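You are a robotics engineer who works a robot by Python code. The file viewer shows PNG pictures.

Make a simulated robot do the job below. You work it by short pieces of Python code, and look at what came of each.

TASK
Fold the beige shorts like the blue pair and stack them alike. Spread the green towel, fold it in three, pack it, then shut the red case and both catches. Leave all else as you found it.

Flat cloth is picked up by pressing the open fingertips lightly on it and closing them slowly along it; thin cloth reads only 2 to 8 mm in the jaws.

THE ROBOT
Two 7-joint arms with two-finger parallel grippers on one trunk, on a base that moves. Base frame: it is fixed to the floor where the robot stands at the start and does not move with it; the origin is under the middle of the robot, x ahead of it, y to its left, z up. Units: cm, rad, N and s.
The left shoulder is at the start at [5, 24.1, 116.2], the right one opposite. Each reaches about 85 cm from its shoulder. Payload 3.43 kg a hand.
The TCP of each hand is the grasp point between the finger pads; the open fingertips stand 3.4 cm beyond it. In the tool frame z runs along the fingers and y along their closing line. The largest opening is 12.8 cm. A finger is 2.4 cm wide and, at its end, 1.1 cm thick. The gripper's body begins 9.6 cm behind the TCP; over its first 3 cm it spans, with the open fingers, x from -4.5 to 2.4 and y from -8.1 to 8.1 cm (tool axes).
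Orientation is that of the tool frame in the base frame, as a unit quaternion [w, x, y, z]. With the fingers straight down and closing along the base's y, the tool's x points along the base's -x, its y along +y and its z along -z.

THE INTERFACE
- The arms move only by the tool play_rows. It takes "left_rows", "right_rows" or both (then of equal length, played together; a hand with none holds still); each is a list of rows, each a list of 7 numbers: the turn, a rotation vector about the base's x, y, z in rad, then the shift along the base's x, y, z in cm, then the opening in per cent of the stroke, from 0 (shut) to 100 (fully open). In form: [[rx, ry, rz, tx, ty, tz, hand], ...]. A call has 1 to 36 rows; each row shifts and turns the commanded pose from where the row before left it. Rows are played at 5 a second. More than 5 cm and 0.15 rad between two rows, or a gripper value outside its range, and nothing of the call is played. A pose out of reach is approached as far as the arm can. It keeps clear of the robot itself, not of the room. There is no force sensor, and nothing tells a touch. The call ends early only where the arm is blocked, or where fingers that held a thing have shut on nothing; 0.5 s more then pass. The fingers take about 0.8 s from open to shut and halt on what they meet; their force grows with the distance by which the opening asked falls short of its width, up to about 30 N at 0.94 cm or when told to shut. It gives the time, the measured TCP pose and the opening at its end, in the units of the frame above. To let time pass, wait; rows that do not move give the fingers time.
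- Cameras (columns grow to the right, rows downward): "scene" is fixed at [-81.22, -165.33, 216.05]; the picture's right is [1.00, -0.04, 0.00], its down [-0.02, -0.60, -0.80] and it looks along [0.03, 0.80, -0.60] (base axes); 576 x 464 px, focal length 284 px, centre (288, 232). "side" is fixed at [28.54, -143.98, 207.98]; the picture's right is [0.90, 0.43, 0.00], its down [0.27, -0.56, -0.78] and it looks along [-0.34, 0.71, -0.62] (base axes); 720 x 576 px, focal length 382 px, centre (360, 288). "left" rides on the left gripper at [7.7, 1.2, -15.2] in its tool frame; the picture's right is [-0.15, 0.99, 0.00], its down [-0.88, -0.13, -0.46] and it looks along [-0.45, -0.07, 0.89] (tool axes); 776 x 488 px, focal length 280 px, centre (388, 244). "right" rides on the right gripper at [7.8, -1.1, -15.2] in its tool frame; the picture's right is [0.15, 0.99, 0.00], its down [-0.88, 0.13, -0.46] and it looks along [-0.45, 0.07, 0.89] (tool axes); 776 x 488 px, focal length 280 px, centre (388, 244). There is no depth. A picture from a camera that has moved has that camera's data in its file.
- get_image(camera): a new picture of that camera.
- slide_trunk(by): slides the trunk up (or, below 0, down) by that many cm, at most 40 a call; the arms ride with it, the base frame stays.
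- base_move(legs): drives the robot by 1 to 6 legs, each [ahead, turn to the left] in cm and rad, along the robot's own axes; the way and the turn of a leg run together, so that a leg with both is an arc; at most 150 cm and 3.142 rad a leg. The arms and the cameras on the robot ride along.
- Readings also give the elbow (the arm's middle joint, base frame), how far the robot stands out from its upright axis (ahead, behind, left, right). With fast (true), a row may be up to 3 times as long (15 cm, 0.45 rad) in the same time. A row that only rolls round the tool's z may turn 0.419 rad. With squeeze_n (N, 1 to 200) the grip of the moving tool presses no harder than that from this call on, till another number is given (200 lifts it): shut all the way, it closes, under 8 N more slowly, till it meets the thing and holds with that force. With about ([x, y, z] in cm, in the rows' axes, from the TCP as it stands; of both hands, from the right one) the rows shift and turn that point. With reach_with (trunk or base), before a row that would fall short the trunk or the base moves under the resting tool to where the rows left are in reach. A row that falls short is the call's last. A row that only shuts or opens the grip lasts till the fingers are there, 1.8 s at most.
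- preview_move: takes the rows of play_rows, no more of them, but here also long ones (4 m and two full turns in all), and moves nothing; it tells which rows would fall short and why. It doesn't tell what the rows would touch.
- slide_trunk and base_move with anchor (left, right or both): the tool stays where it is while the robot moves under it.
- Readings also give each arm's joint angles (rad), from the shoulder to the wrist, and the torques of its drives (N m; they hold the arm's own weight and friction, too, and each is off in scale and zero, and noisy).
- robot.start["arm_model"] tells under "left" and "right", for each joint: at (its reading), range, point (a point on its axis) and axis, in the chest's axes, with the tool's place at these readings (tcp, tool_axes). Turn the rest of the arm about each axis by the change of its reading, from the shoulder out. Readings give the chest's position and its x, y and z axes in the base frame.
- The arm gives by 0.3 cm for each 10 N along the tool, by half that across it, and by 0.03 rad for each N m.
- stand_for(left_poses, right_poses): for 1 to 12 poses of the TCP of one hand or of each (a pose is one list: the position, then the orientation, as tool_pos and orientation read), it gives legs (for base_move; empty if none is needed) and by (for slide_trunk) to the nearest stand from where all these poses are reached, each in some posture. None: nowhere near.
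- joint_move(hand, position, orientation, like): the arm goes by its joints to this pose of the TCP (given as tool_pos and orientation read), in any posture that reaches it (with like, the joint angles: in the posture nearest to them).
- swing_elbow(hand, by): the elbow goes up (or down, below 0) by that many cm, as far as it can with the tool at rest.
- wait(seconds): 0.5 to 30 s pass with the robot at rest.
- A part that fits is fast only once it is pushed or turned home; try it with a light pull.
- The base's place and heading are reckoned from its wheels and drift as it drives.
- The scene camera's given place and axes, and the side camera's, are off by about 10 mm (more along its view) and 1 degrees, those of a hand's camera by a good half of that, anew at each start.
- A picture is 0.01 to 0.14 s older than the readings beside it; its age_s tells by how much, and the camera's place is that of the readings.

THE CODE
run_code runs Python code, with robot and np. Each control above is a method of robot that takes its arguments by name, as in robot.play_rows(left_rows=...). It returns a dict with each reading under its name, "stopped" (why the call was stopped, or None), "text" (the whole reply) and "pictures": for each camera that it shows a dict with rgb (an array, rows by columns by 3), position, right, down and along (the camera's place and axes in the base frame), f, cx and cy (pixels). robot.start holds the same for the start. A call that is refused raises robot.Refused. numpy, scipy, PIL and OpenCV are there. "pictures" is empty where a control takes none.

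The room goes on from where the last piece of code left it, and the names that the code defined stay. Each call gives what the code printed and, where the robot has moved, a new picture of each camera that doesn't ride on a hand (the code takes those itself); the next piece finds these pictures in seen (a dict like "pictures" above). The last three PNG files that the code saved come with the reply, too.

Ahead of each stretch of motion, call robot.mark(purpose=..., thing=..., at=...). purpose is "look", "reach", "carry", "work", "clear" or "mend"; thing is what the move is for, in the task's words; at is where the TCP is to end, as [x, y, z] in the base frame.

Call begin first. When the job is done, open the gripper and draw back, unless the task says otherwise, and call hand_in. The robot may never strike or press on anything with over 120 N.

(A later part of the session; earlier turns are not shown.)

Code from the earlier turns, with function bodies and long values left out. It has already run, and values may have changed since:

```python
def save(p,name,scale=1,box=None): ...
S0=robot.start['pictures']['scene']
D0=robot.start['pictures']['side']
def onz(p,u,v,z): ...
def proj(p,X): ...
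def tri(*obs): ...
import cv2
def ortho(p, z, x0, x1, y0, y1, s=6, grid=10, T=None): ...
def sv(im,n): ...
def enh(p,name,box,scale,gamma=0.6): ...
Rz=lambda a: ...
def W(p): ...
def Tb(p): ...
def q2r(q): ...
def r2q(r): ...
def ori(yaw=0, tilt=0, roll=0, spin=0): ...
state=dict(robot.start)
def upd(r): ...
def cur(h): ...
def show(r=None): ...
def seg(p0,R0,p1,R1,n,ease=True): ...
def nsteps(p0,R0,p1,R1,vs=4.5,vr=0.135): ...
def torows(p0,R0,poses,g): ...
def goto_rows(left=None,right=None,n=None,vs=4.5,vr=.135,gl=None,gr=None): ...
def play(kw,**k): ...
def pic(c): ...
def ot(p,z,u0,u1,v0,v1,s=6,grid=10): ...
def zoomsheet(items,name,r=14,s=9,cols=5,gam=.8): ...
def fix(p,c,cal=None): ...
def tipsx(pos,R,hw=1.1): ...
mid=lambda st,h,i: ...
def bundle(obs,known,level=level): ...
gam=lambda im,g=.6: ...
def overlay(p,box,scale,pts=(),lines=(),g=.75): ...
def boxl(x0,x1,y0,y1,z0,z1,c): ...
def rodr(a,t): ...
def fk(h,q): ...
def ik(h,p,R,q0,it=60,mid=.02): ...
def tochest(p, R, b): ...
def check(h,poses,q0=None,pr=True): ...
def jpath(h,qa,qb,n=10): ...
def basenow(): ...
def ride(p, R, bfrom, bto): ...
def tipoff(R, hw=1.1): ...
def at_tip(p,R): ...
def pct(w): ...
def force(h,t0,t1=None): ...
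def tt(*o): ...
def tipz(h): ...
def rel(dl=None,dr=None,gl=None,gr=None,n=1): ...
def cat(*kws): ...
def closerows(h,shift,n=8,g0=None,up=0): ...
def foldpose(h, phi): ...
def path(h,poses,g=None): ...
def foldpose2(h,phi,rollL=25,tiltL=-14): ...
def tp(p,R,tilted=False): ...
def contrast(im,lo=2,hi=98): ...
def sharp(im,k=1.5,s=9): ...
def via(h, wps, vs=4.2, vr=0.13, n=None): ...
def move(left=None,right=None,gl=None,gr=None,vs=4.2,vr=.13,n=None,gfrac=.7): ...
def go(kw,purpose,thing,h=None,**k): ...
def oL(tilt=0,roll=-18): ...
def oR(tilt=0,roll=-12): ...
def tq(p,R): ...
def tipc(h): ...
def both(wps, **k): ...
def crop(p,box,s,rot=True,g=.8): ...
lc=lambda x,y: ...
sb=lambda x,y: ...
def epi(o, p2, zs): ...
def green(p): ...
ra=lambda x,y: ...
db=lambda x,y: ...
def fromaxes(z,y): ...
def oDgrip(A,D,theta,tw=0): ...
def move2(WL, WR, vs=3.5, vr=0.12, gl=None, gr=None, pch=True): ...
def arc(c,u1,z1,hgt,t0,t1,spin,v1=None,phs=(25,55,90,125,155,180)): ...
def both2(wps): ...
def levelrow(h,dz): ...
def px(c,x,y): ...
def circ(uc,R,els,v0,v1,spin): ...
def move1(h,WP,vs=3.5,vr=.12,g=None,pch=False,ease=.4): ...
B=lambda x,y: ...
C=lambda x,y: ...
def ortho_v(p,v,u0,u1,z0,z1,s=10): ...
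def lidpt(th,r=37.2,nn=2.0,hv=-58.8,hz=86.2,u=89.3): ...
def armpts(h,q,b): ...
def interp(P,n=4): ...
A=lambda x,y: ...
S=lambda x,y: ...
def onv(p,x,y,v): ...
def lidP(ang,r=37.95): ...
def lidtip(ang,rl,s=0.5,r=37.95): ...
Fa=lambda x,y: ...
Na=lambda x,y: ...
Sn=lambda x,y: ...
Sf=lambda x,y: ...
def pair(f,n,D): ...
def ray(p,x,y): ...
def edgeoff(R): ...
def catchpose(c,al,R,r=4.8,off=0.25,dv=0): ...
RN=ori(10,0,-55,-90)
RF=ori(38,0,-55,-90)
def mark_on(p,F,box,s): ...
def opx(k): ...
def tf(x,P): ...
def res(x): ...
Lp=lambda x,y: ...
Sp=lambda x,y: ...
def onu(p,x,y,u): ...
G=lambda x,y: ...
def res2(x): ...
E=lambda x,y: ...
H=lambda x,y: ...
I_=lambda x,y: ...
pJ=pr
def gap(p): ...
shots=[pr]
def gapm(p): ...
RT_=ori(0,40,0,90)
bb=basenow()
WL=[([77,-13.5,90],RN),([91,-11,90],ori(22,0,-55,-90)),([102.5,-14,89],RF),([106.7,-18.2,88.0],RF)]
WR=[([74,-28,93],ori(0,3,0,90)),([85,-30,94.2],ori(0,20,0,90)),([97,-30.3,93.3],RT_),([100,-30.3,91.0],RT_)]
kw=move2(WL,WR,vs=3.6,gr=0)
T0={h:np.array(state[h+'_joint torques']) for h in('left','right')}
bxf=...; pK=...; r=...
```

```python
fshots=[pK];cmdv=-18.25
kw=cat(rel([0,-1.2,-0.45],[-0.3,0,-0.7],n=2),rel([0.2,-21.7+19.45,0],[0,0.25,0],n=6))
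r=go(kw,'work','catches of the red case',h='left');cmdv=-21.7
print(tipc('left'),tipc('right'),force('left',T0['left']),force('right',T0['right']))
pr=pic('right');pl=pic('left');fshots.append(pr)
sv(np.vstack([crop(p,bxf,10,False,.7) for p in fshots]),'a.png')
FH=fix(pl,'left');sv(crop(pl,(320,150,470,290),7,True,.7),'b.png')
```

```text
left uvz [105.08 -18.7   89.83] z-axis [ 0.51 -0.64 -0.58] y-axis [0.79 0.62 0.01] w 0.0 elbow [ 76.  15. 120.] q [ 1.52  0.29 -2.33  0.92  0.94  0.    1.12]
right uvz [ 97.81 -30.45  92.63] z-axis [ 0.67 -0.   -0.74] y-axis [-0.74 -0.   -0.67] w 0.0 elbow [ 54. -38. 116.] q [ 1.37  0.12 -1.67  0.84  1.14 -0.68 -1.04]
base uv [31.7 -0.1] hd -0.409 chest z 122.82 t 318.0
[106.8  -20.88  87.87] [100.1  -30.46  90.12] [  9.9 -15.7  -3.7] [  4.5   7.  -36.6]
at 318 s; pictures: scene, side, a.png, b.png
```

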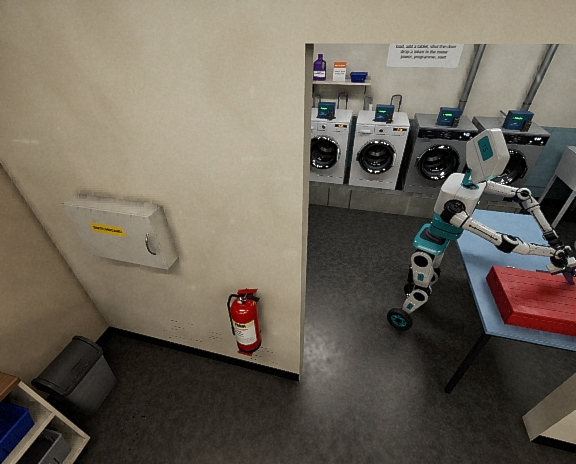

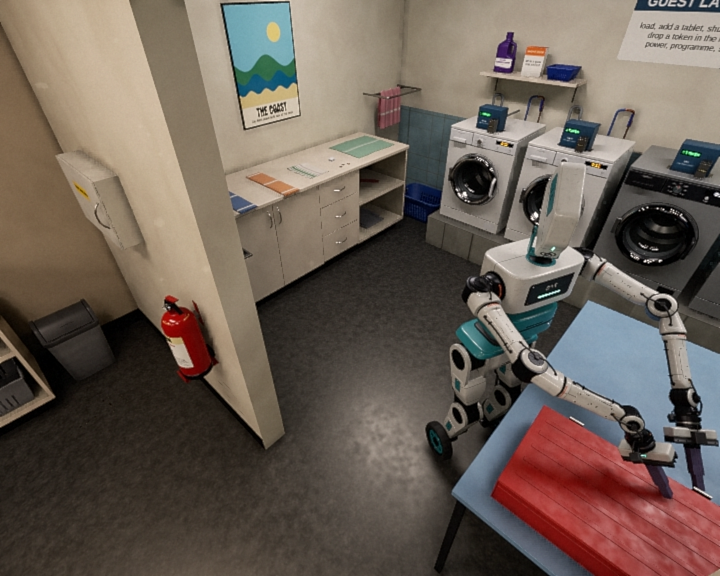

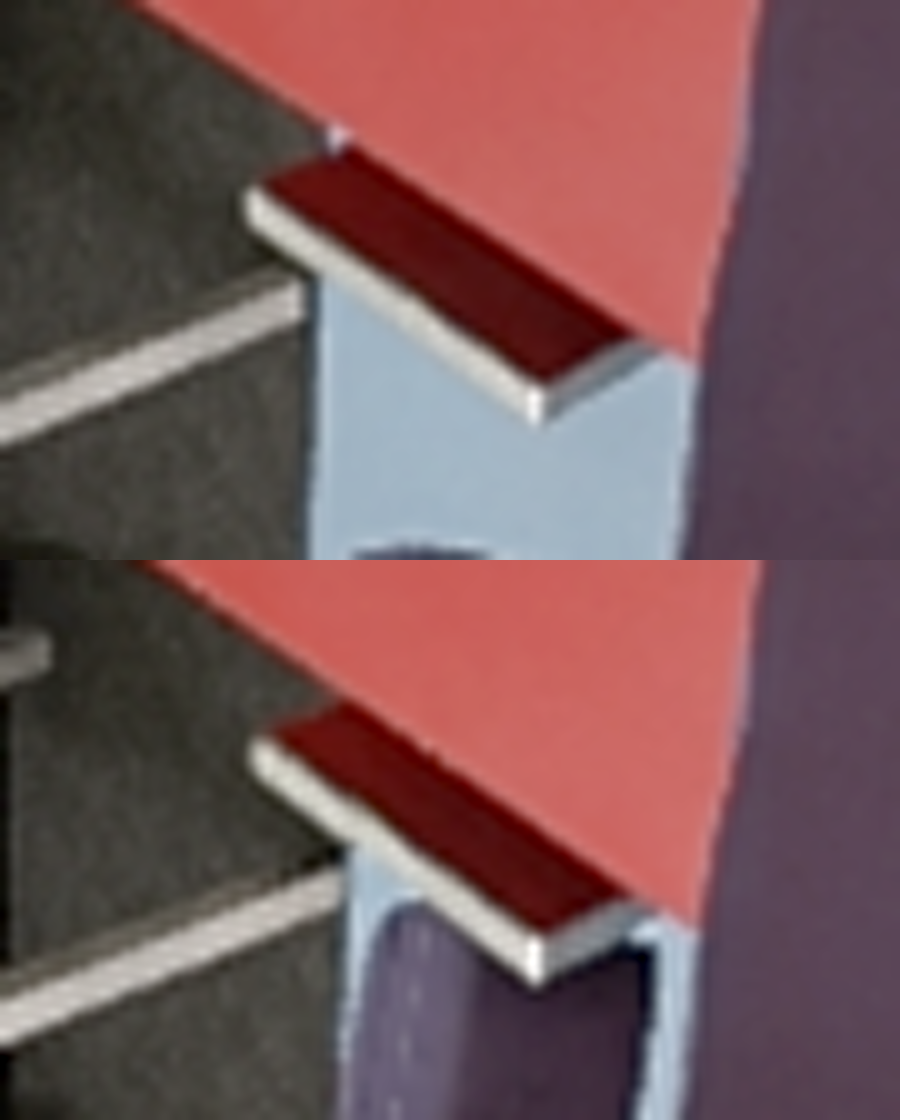

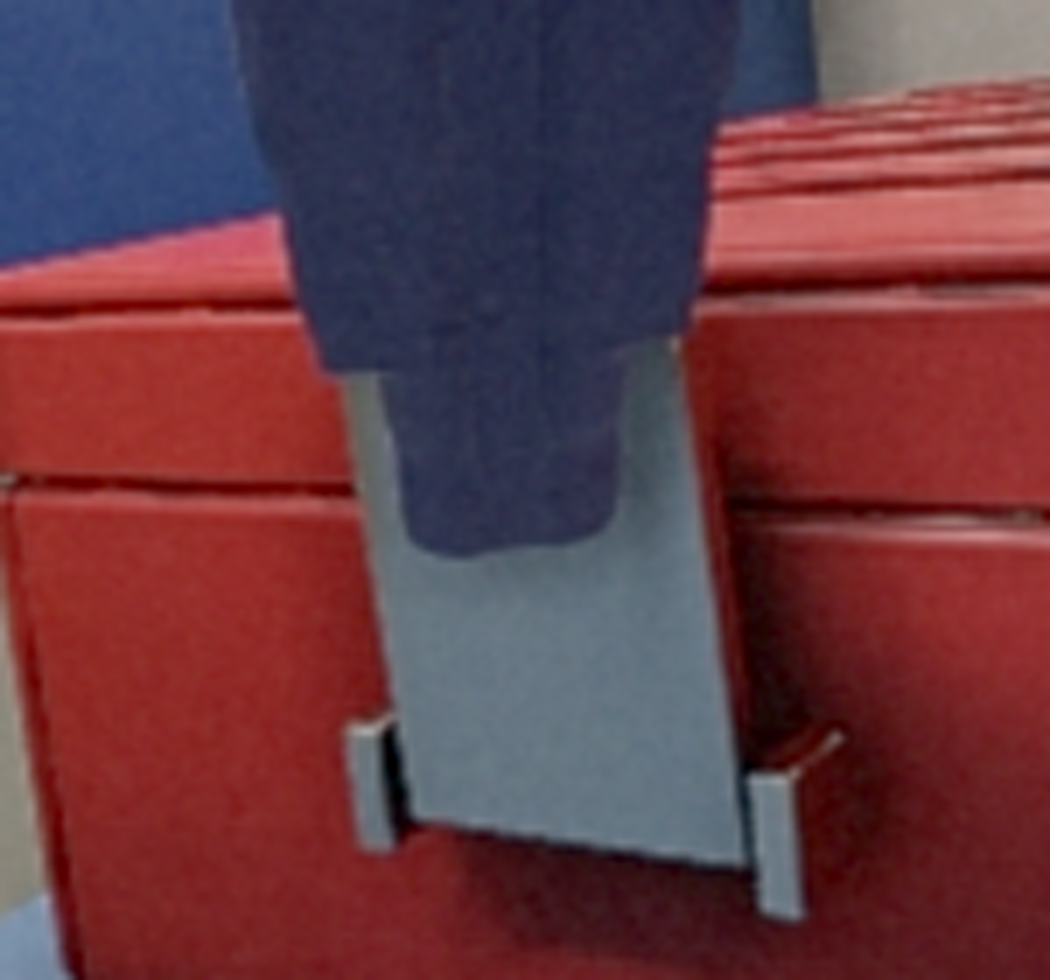

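```python
def gapf(p):
    F=fix(p,'right');a=np.asarray(p['rgb']).astype('float32');out=[]
    for u in(106,107.5):
        vs=np.arange(-25,-19,.02);uv=proj(F,W(np.stack([np.full_like(vs,u),vs,np.full_like(vs,89.1)],-1))).astype('float32')
        c=cv2.remap(a,uv[None,:,0],uv[None,:,1],cv2.INTER_LINEAR)[0]
        r0=c[:20,0].mean();i1=np.argmax(c[:,0]<(r0+70)/2);i2=i1+15+np.argmax(c[i1+15:,1]>85)
        out.append(round(float(vs[i2]-vs[i1]),2))
    return out
print([gapf(p) for p in fshots])
r=go(rel([0,-1.15,0],[0,0.35,-0.25],n=4),'work','catches of the red case',h='left')
print(tipc('left'),tipc('right'),force('left',T0['left']),force('right',T0['right']))
pr=pic('right');pl=pic('left');fshots.append(pr);print([gapf(p) for p in fshots])
sv(np.vstack([crop(p,bxf,10,False,.7) for p in fshots[-2:]]),'a.png')
FH=fix(pl,'left');sv(crop(pl,(320,150,470,290),7,True,.7),'b.png')
```

```text
[[1.32, 1.3], [1.24, 1.22]]
left uvz [105.44 -19.31  89.71] z-axis [ 0.52 -0.63 -0.58] y-axis [0.78 0.63 0.01] w 0.0 elbow [ 76.  13. 120.] q [ 1.52  0.24 -2.38  0.87  0.97  0.01  1.15]
right uvz [ 97.95 -30.72  92.59] z-axis [ 0.68 -0.02 -0.74] y-axis [-0.74 -0.   -0.68] w 0.0 elbow [ 54. -38. 116.] q [ 1.37  0.12 -1.67  0.83  1.13 -0.68 -1.02]
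base uv [31.7 -0.1] hd -0.409 chest z 122.82 t 319.2
[107.21 -21.44  87.73] [100.25 -30.79  90.08] [  8.7 -24.6  -4.5] [  6.2  12.8 -40.7]
[[1.32, 1.3], [1.24, 1.22], [1.16, 1.16]]
at 319 s; pictures: scene, side, a.png, b.png
```

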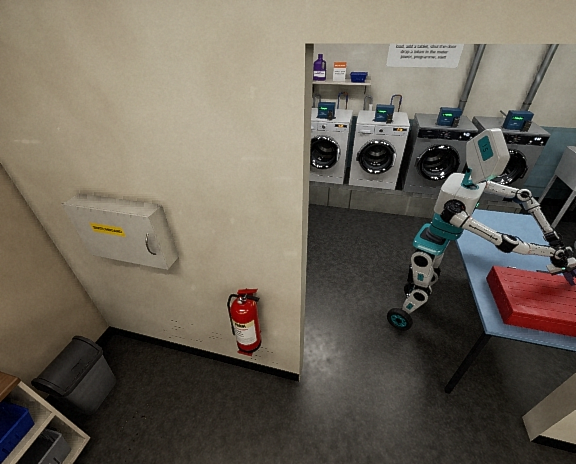

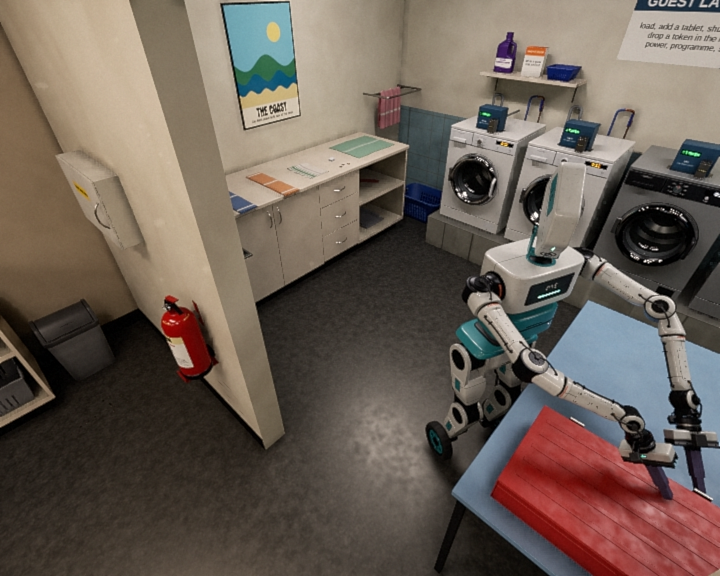

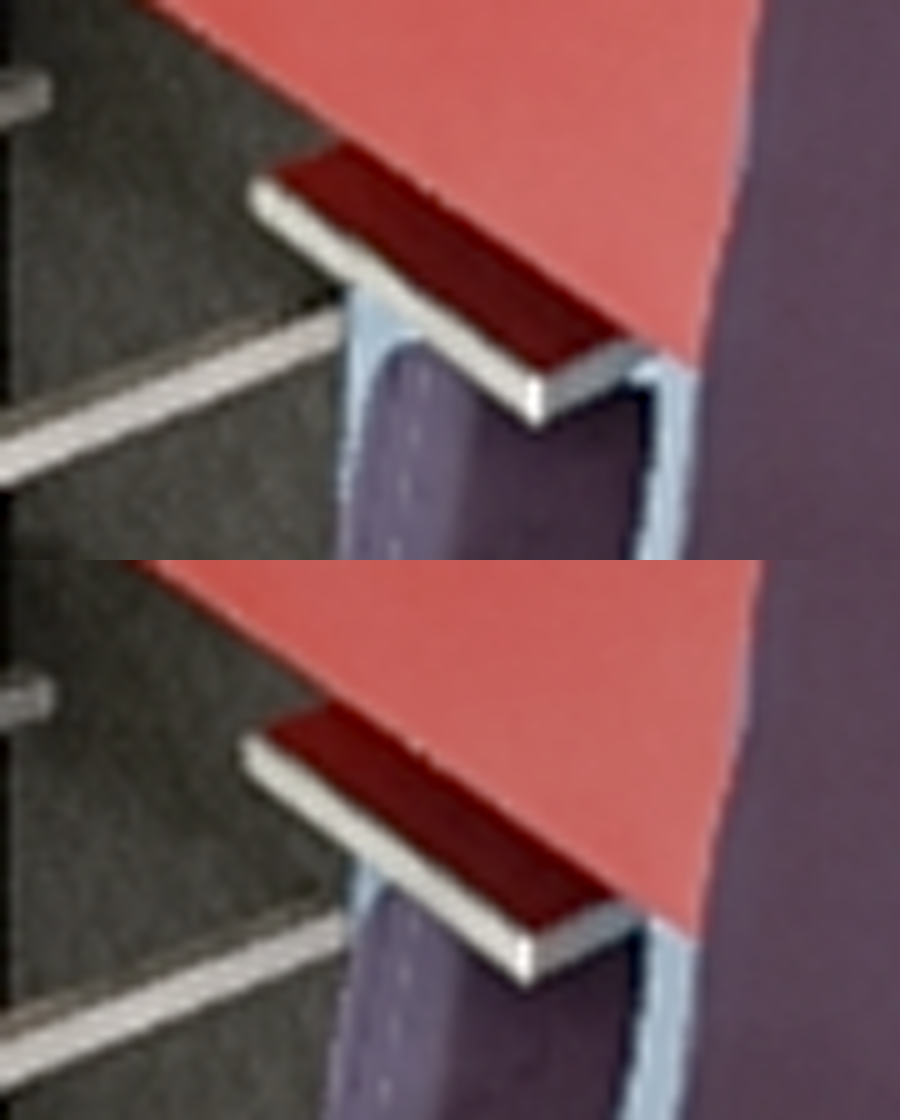

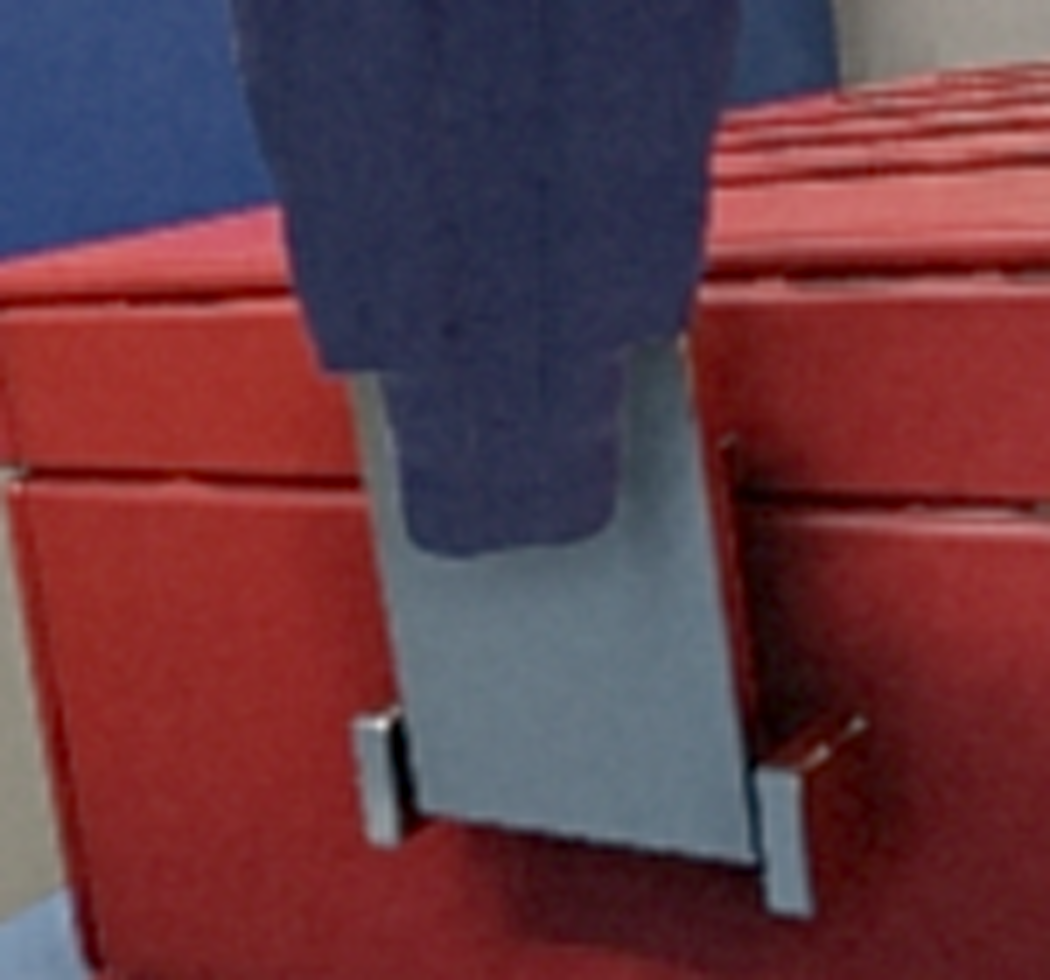

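```python
r=go(rel([-0.15,-1.0,0.1],[0,0.45,-0.4],n=4),'work','catches of the red case',h='left')
print(tipc('left'),tipc('right'),force('left',T0['left']),force('right',T0['right']))
pr=pic('right');pl=pic('left');fshots.append(pr);print([gapf(p) for p in fshots])
sv(np.vstack([crop(p,bxf,10,False,.7) for p in fshots[-2:]]),'a.png')
FH=fix(pl,'left');sv(crop(pl,(320,150,470,290),7,True,.7),'b.png')
```

```text
left uvz [105.6  -19.86  89.69] z-axis [ 0.53 -0.61 -0.59] y-axis [0.77 0.64 0.02] w 0.0 elbow [ 76.  12. 120.] q [ 1.53  0.2  -2.42  0.84  0.99  0.    1.18]
right uvz [ 97.96 -30.83  92.52] z-axis [ 0.68 -0.03 -0.73] y-axis [-0.73 -0.01 -0.68] w 0.0 elbow [ 54. -38. 116.] q [ 1.37  0.11 -1.68  0.83  1.1  -0.68 -1.  ]
base uv [31.7 -0.1] hd -0.409 chest z 122.82 t 320.5
[107.39 -21.95  87.7 ] [100.27 -30.94  90.03] [  9.8 -33.6  -5.2] [ 13.   18.9 -50.5]
[[1.32, 1.3], [1.24, 1.22], [1.16, 1.16], [0.88, 0.88]]
at 320 s; pictures: scene, side, a.png, b.png
```

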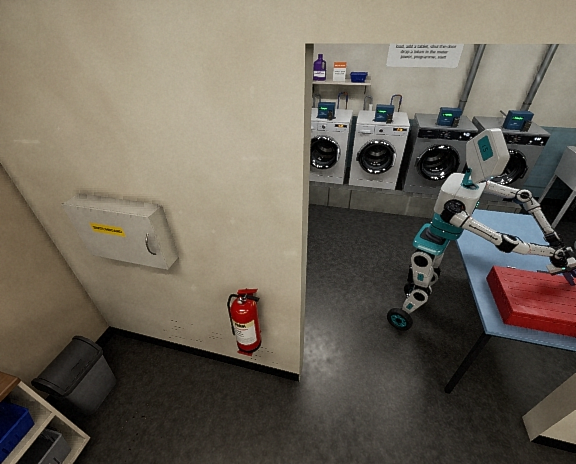

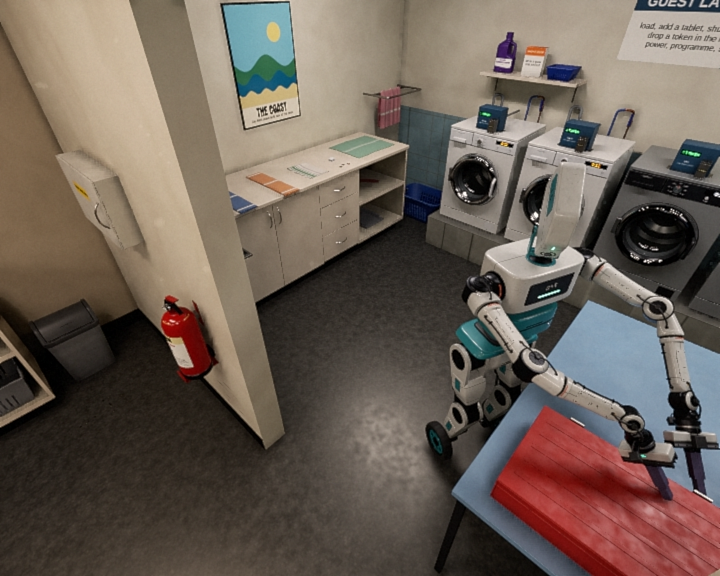

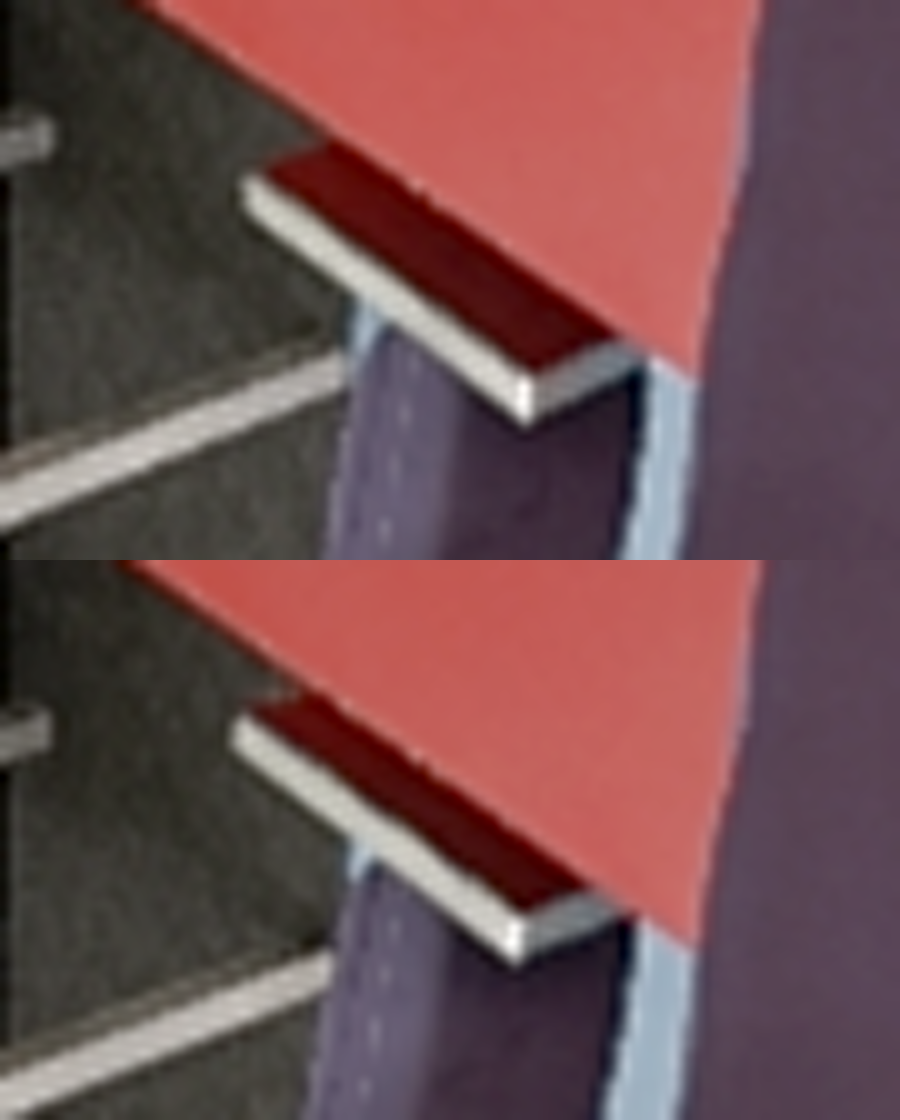

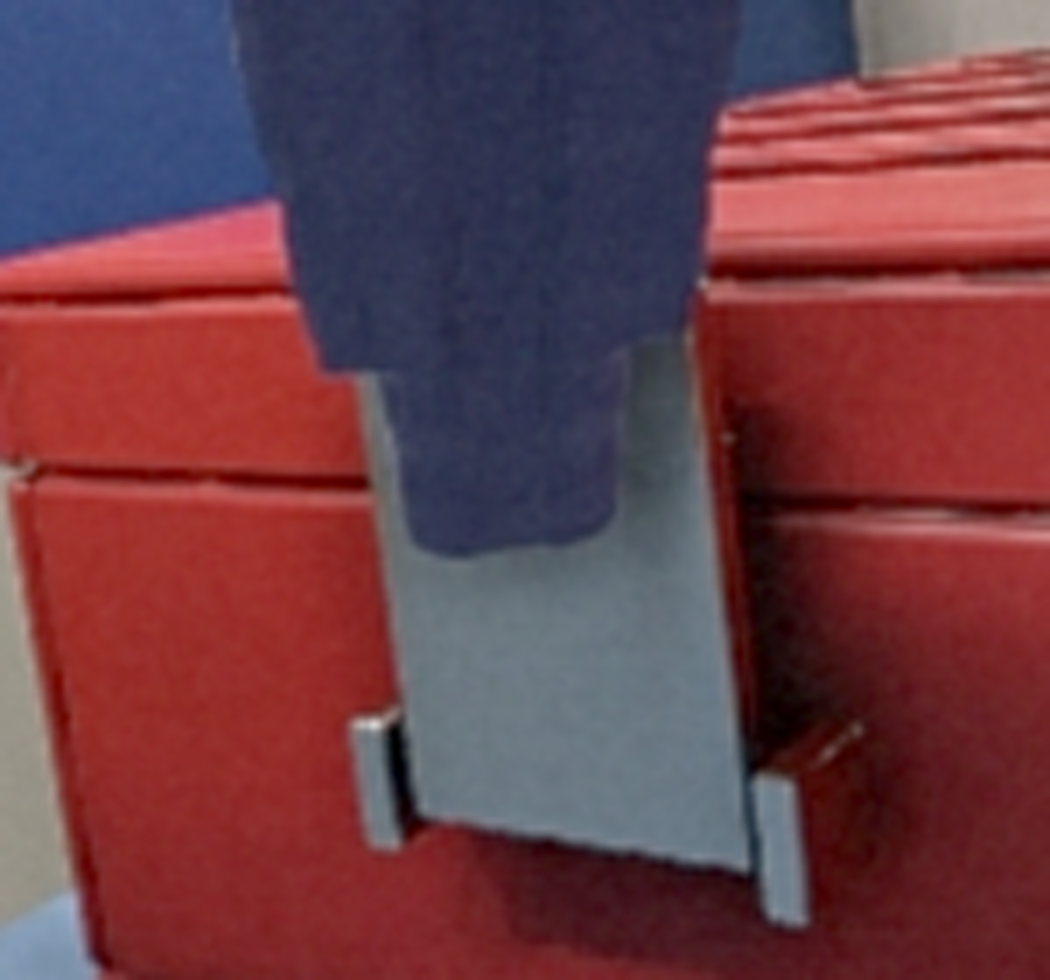

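```python
r=go(cat(rel([0,2.0,0],[0,-1.4,0.5],n=2),rel([-1.8,3.4,1.4],[0,0,4.0],n=3)),'clear','catches of the red case',h='left')
print(tipc('left'),tipc('right'))
pr=pic('right');fshots.append(pr);print([gapf(p) for p in fshots])
sv(crop(pr,(bxf[0],bxf[1]-15,bxf[2],bxf[3]),10,False,.7),'a.png')
```

```text
left uvz [103.26 -16.27  91.01] z-axis [ 0.5  -0.65 -0.58] y-axis [0.79 0.61 0.  ] w 0.0 elbow [ 77.  21. 120.] q [ 1.49  0.49 -2.09  1.16  0.78 -0.14  1.03]
right uvz [ 97.53 -30.71  94.33] z-axis [ 0.64  0.01 -0.77] y-axis [-0.77 -0.   -0.64] w 0.0 elbow [ 54. -39. 118.] q [ 1.42  0.14 -1.67  0.88  1.22 -0.74 -1.07]
base uv [31.7 -0.1] hd -0.409 chest z 122.87 t 322.1
[104.96 -18.46  89.05] [ 99.71 -30.69  91.73]
[[1.32, 1.3], [1.24, 1.22], [1.16, 1.16], [0.88, 0.88], [0.88, 0.84]]
at 322 s; pictures: scene, side, a.png
```

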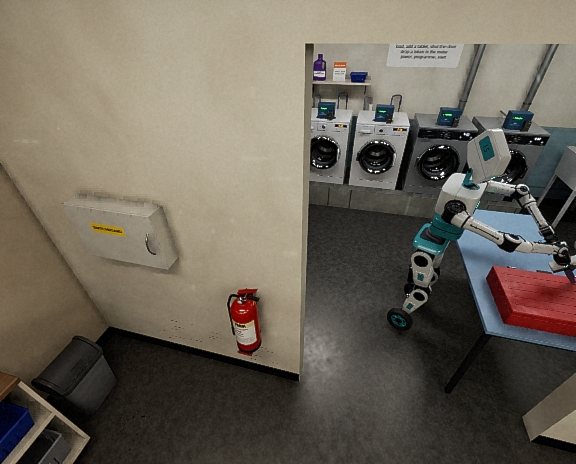

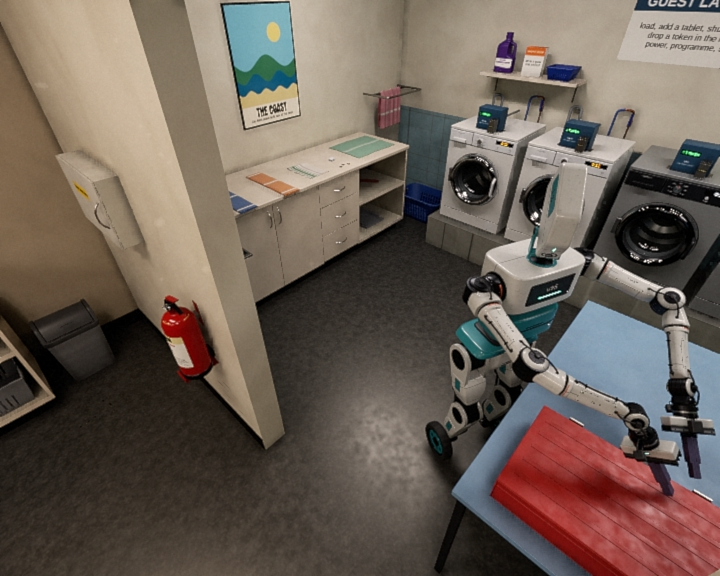

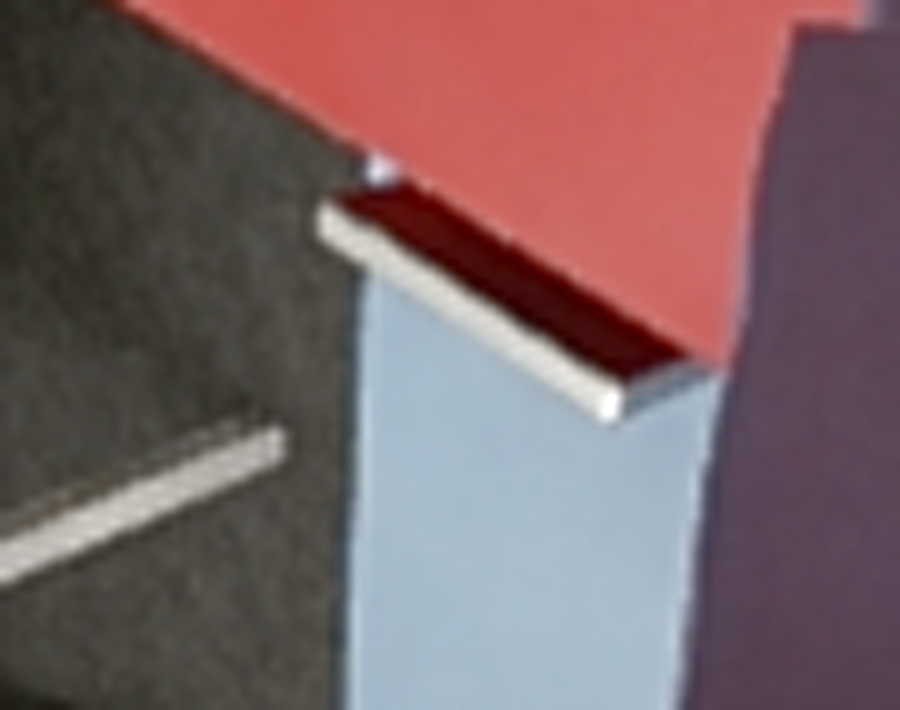

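```python
WL=[([101,-12,93],RF),([88,2,98],ori(28,0,-48,-90)),([76,14,100],ori(18,0,-40,-90))]
WR=[([95,-30.5,97],ori(0,34,0,90)),([81,-31,103],ori(0,16,0,90)),([67,-31,105],ori(0,0,0,90))]
kw=move2(WL,WR,vs=4.0)
n=len(kw['left_rows'])
for h in kw:
    for i,row in enumerate(kw[h]): row[6]=float(100*np.clip((i-2)/(n-5),0,1))
r=go(kw,'clear','red case')
print(tipc('left'),tipc('right'))
pr=pic('right');pl=pic('left');ps=pic('side')
sv(gam(np.asarray(pl['rgb']),.7)[::-1,::-1].copy(),'a.png')
F=fix(pr,'right');q=proj(F,W(np.array([71.2,-22.5,88.8])))
a=np.asarray(pr['rgb']).astype('float32');out=[]
for u in(70.3,72):
    vs=np.arange(-26.5,-20,.02);uv=proj(F,W(np.stack([np.full_like(vs,u),vs,np.full_like(vs,89.1)],-1))).astype('float32')
    c=cv2.remap(a,uv[None,:,0],uv[None,:,1],cv2.INTER_LINEAR)[0]
    r0=c[:20,0].mean();i1=np.argmax(c[:,0]<(r0+60)/2);i2=i1+15+np.argmax(c[i1+15:,1]>105);out.append(round(float(vs[i2]-vs[i1]),2))
print('near gap',out)
sv(crop(pr,(int(q[0])-45,int(q[1])-25,int(q[0])+45,int(q[1])+25),10,False,.7),'b.png')
sv(np.hstack([gam(np.asarray(D0['rgb']),.8),gam(np.asarray(ps['rgb']),.8)]) if np.asarray(D0['rgb']).shape==np.asarray(ps['rgb']).shape else np.hstack([gam(np.asarray(S0['rgb']),.8),gam(np.asarray(ps['rgb']),.8)]),'c.png')
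```

```text
rows 14 sep 15.2 46.2
left uvz [ 75.27  16.1  102.56] z-axis [ 0.2  -0.61 -0.76] y-axis [ 0.95  0.31 -0.  ] w 12.8 elbow [ 48.  50. 118.] q [ 1.94  2.   -1.94  2.36  1.78 -1.04 -0.53]
right uvz [ 66.9  -30.96 108.35] z-axis [ 0.01 -0.   -1.  ] y-axis [-1.    0.   -0.01] w 12.8 elbow [ 44. -50. 129.] q [ 1.8   0.63 -1.58  1.78  1.77 -1.66 -0.82]
base uv [31.7 -0.1] hd -0.409 chest z 122.96 t 325.4
[75.96 14.02 99.96] [ 66.93 -30.97 104.95]
near gap [0.96, 0.9]
at 325 s; pictures: scene, side, a.png, b.png, c.png
```

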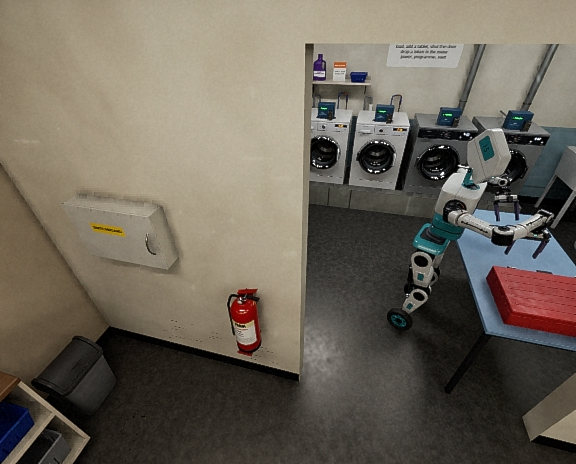

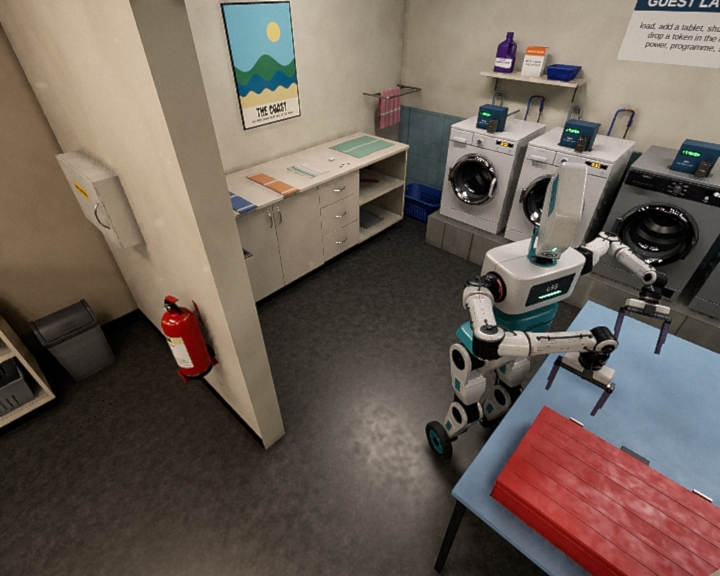

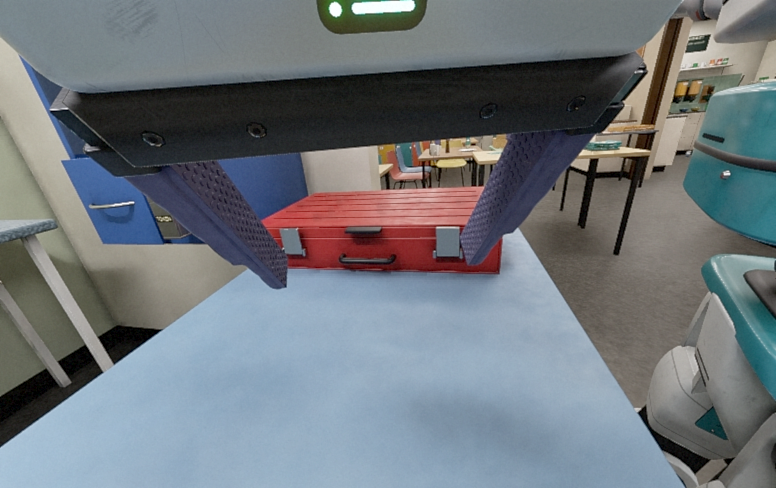

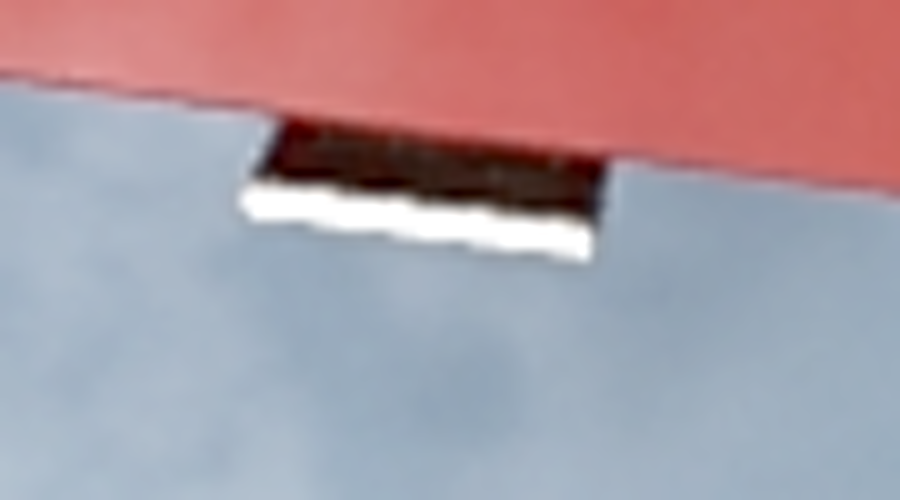

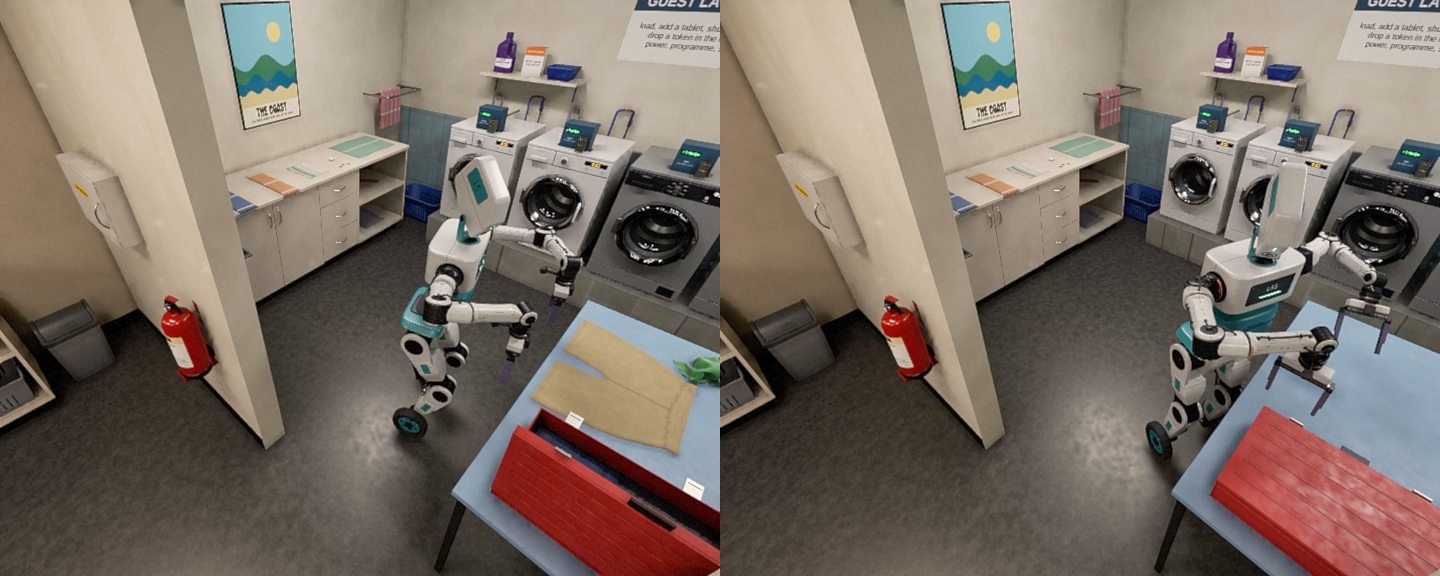

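Request:
hand_in()

```text
Handed in.
```

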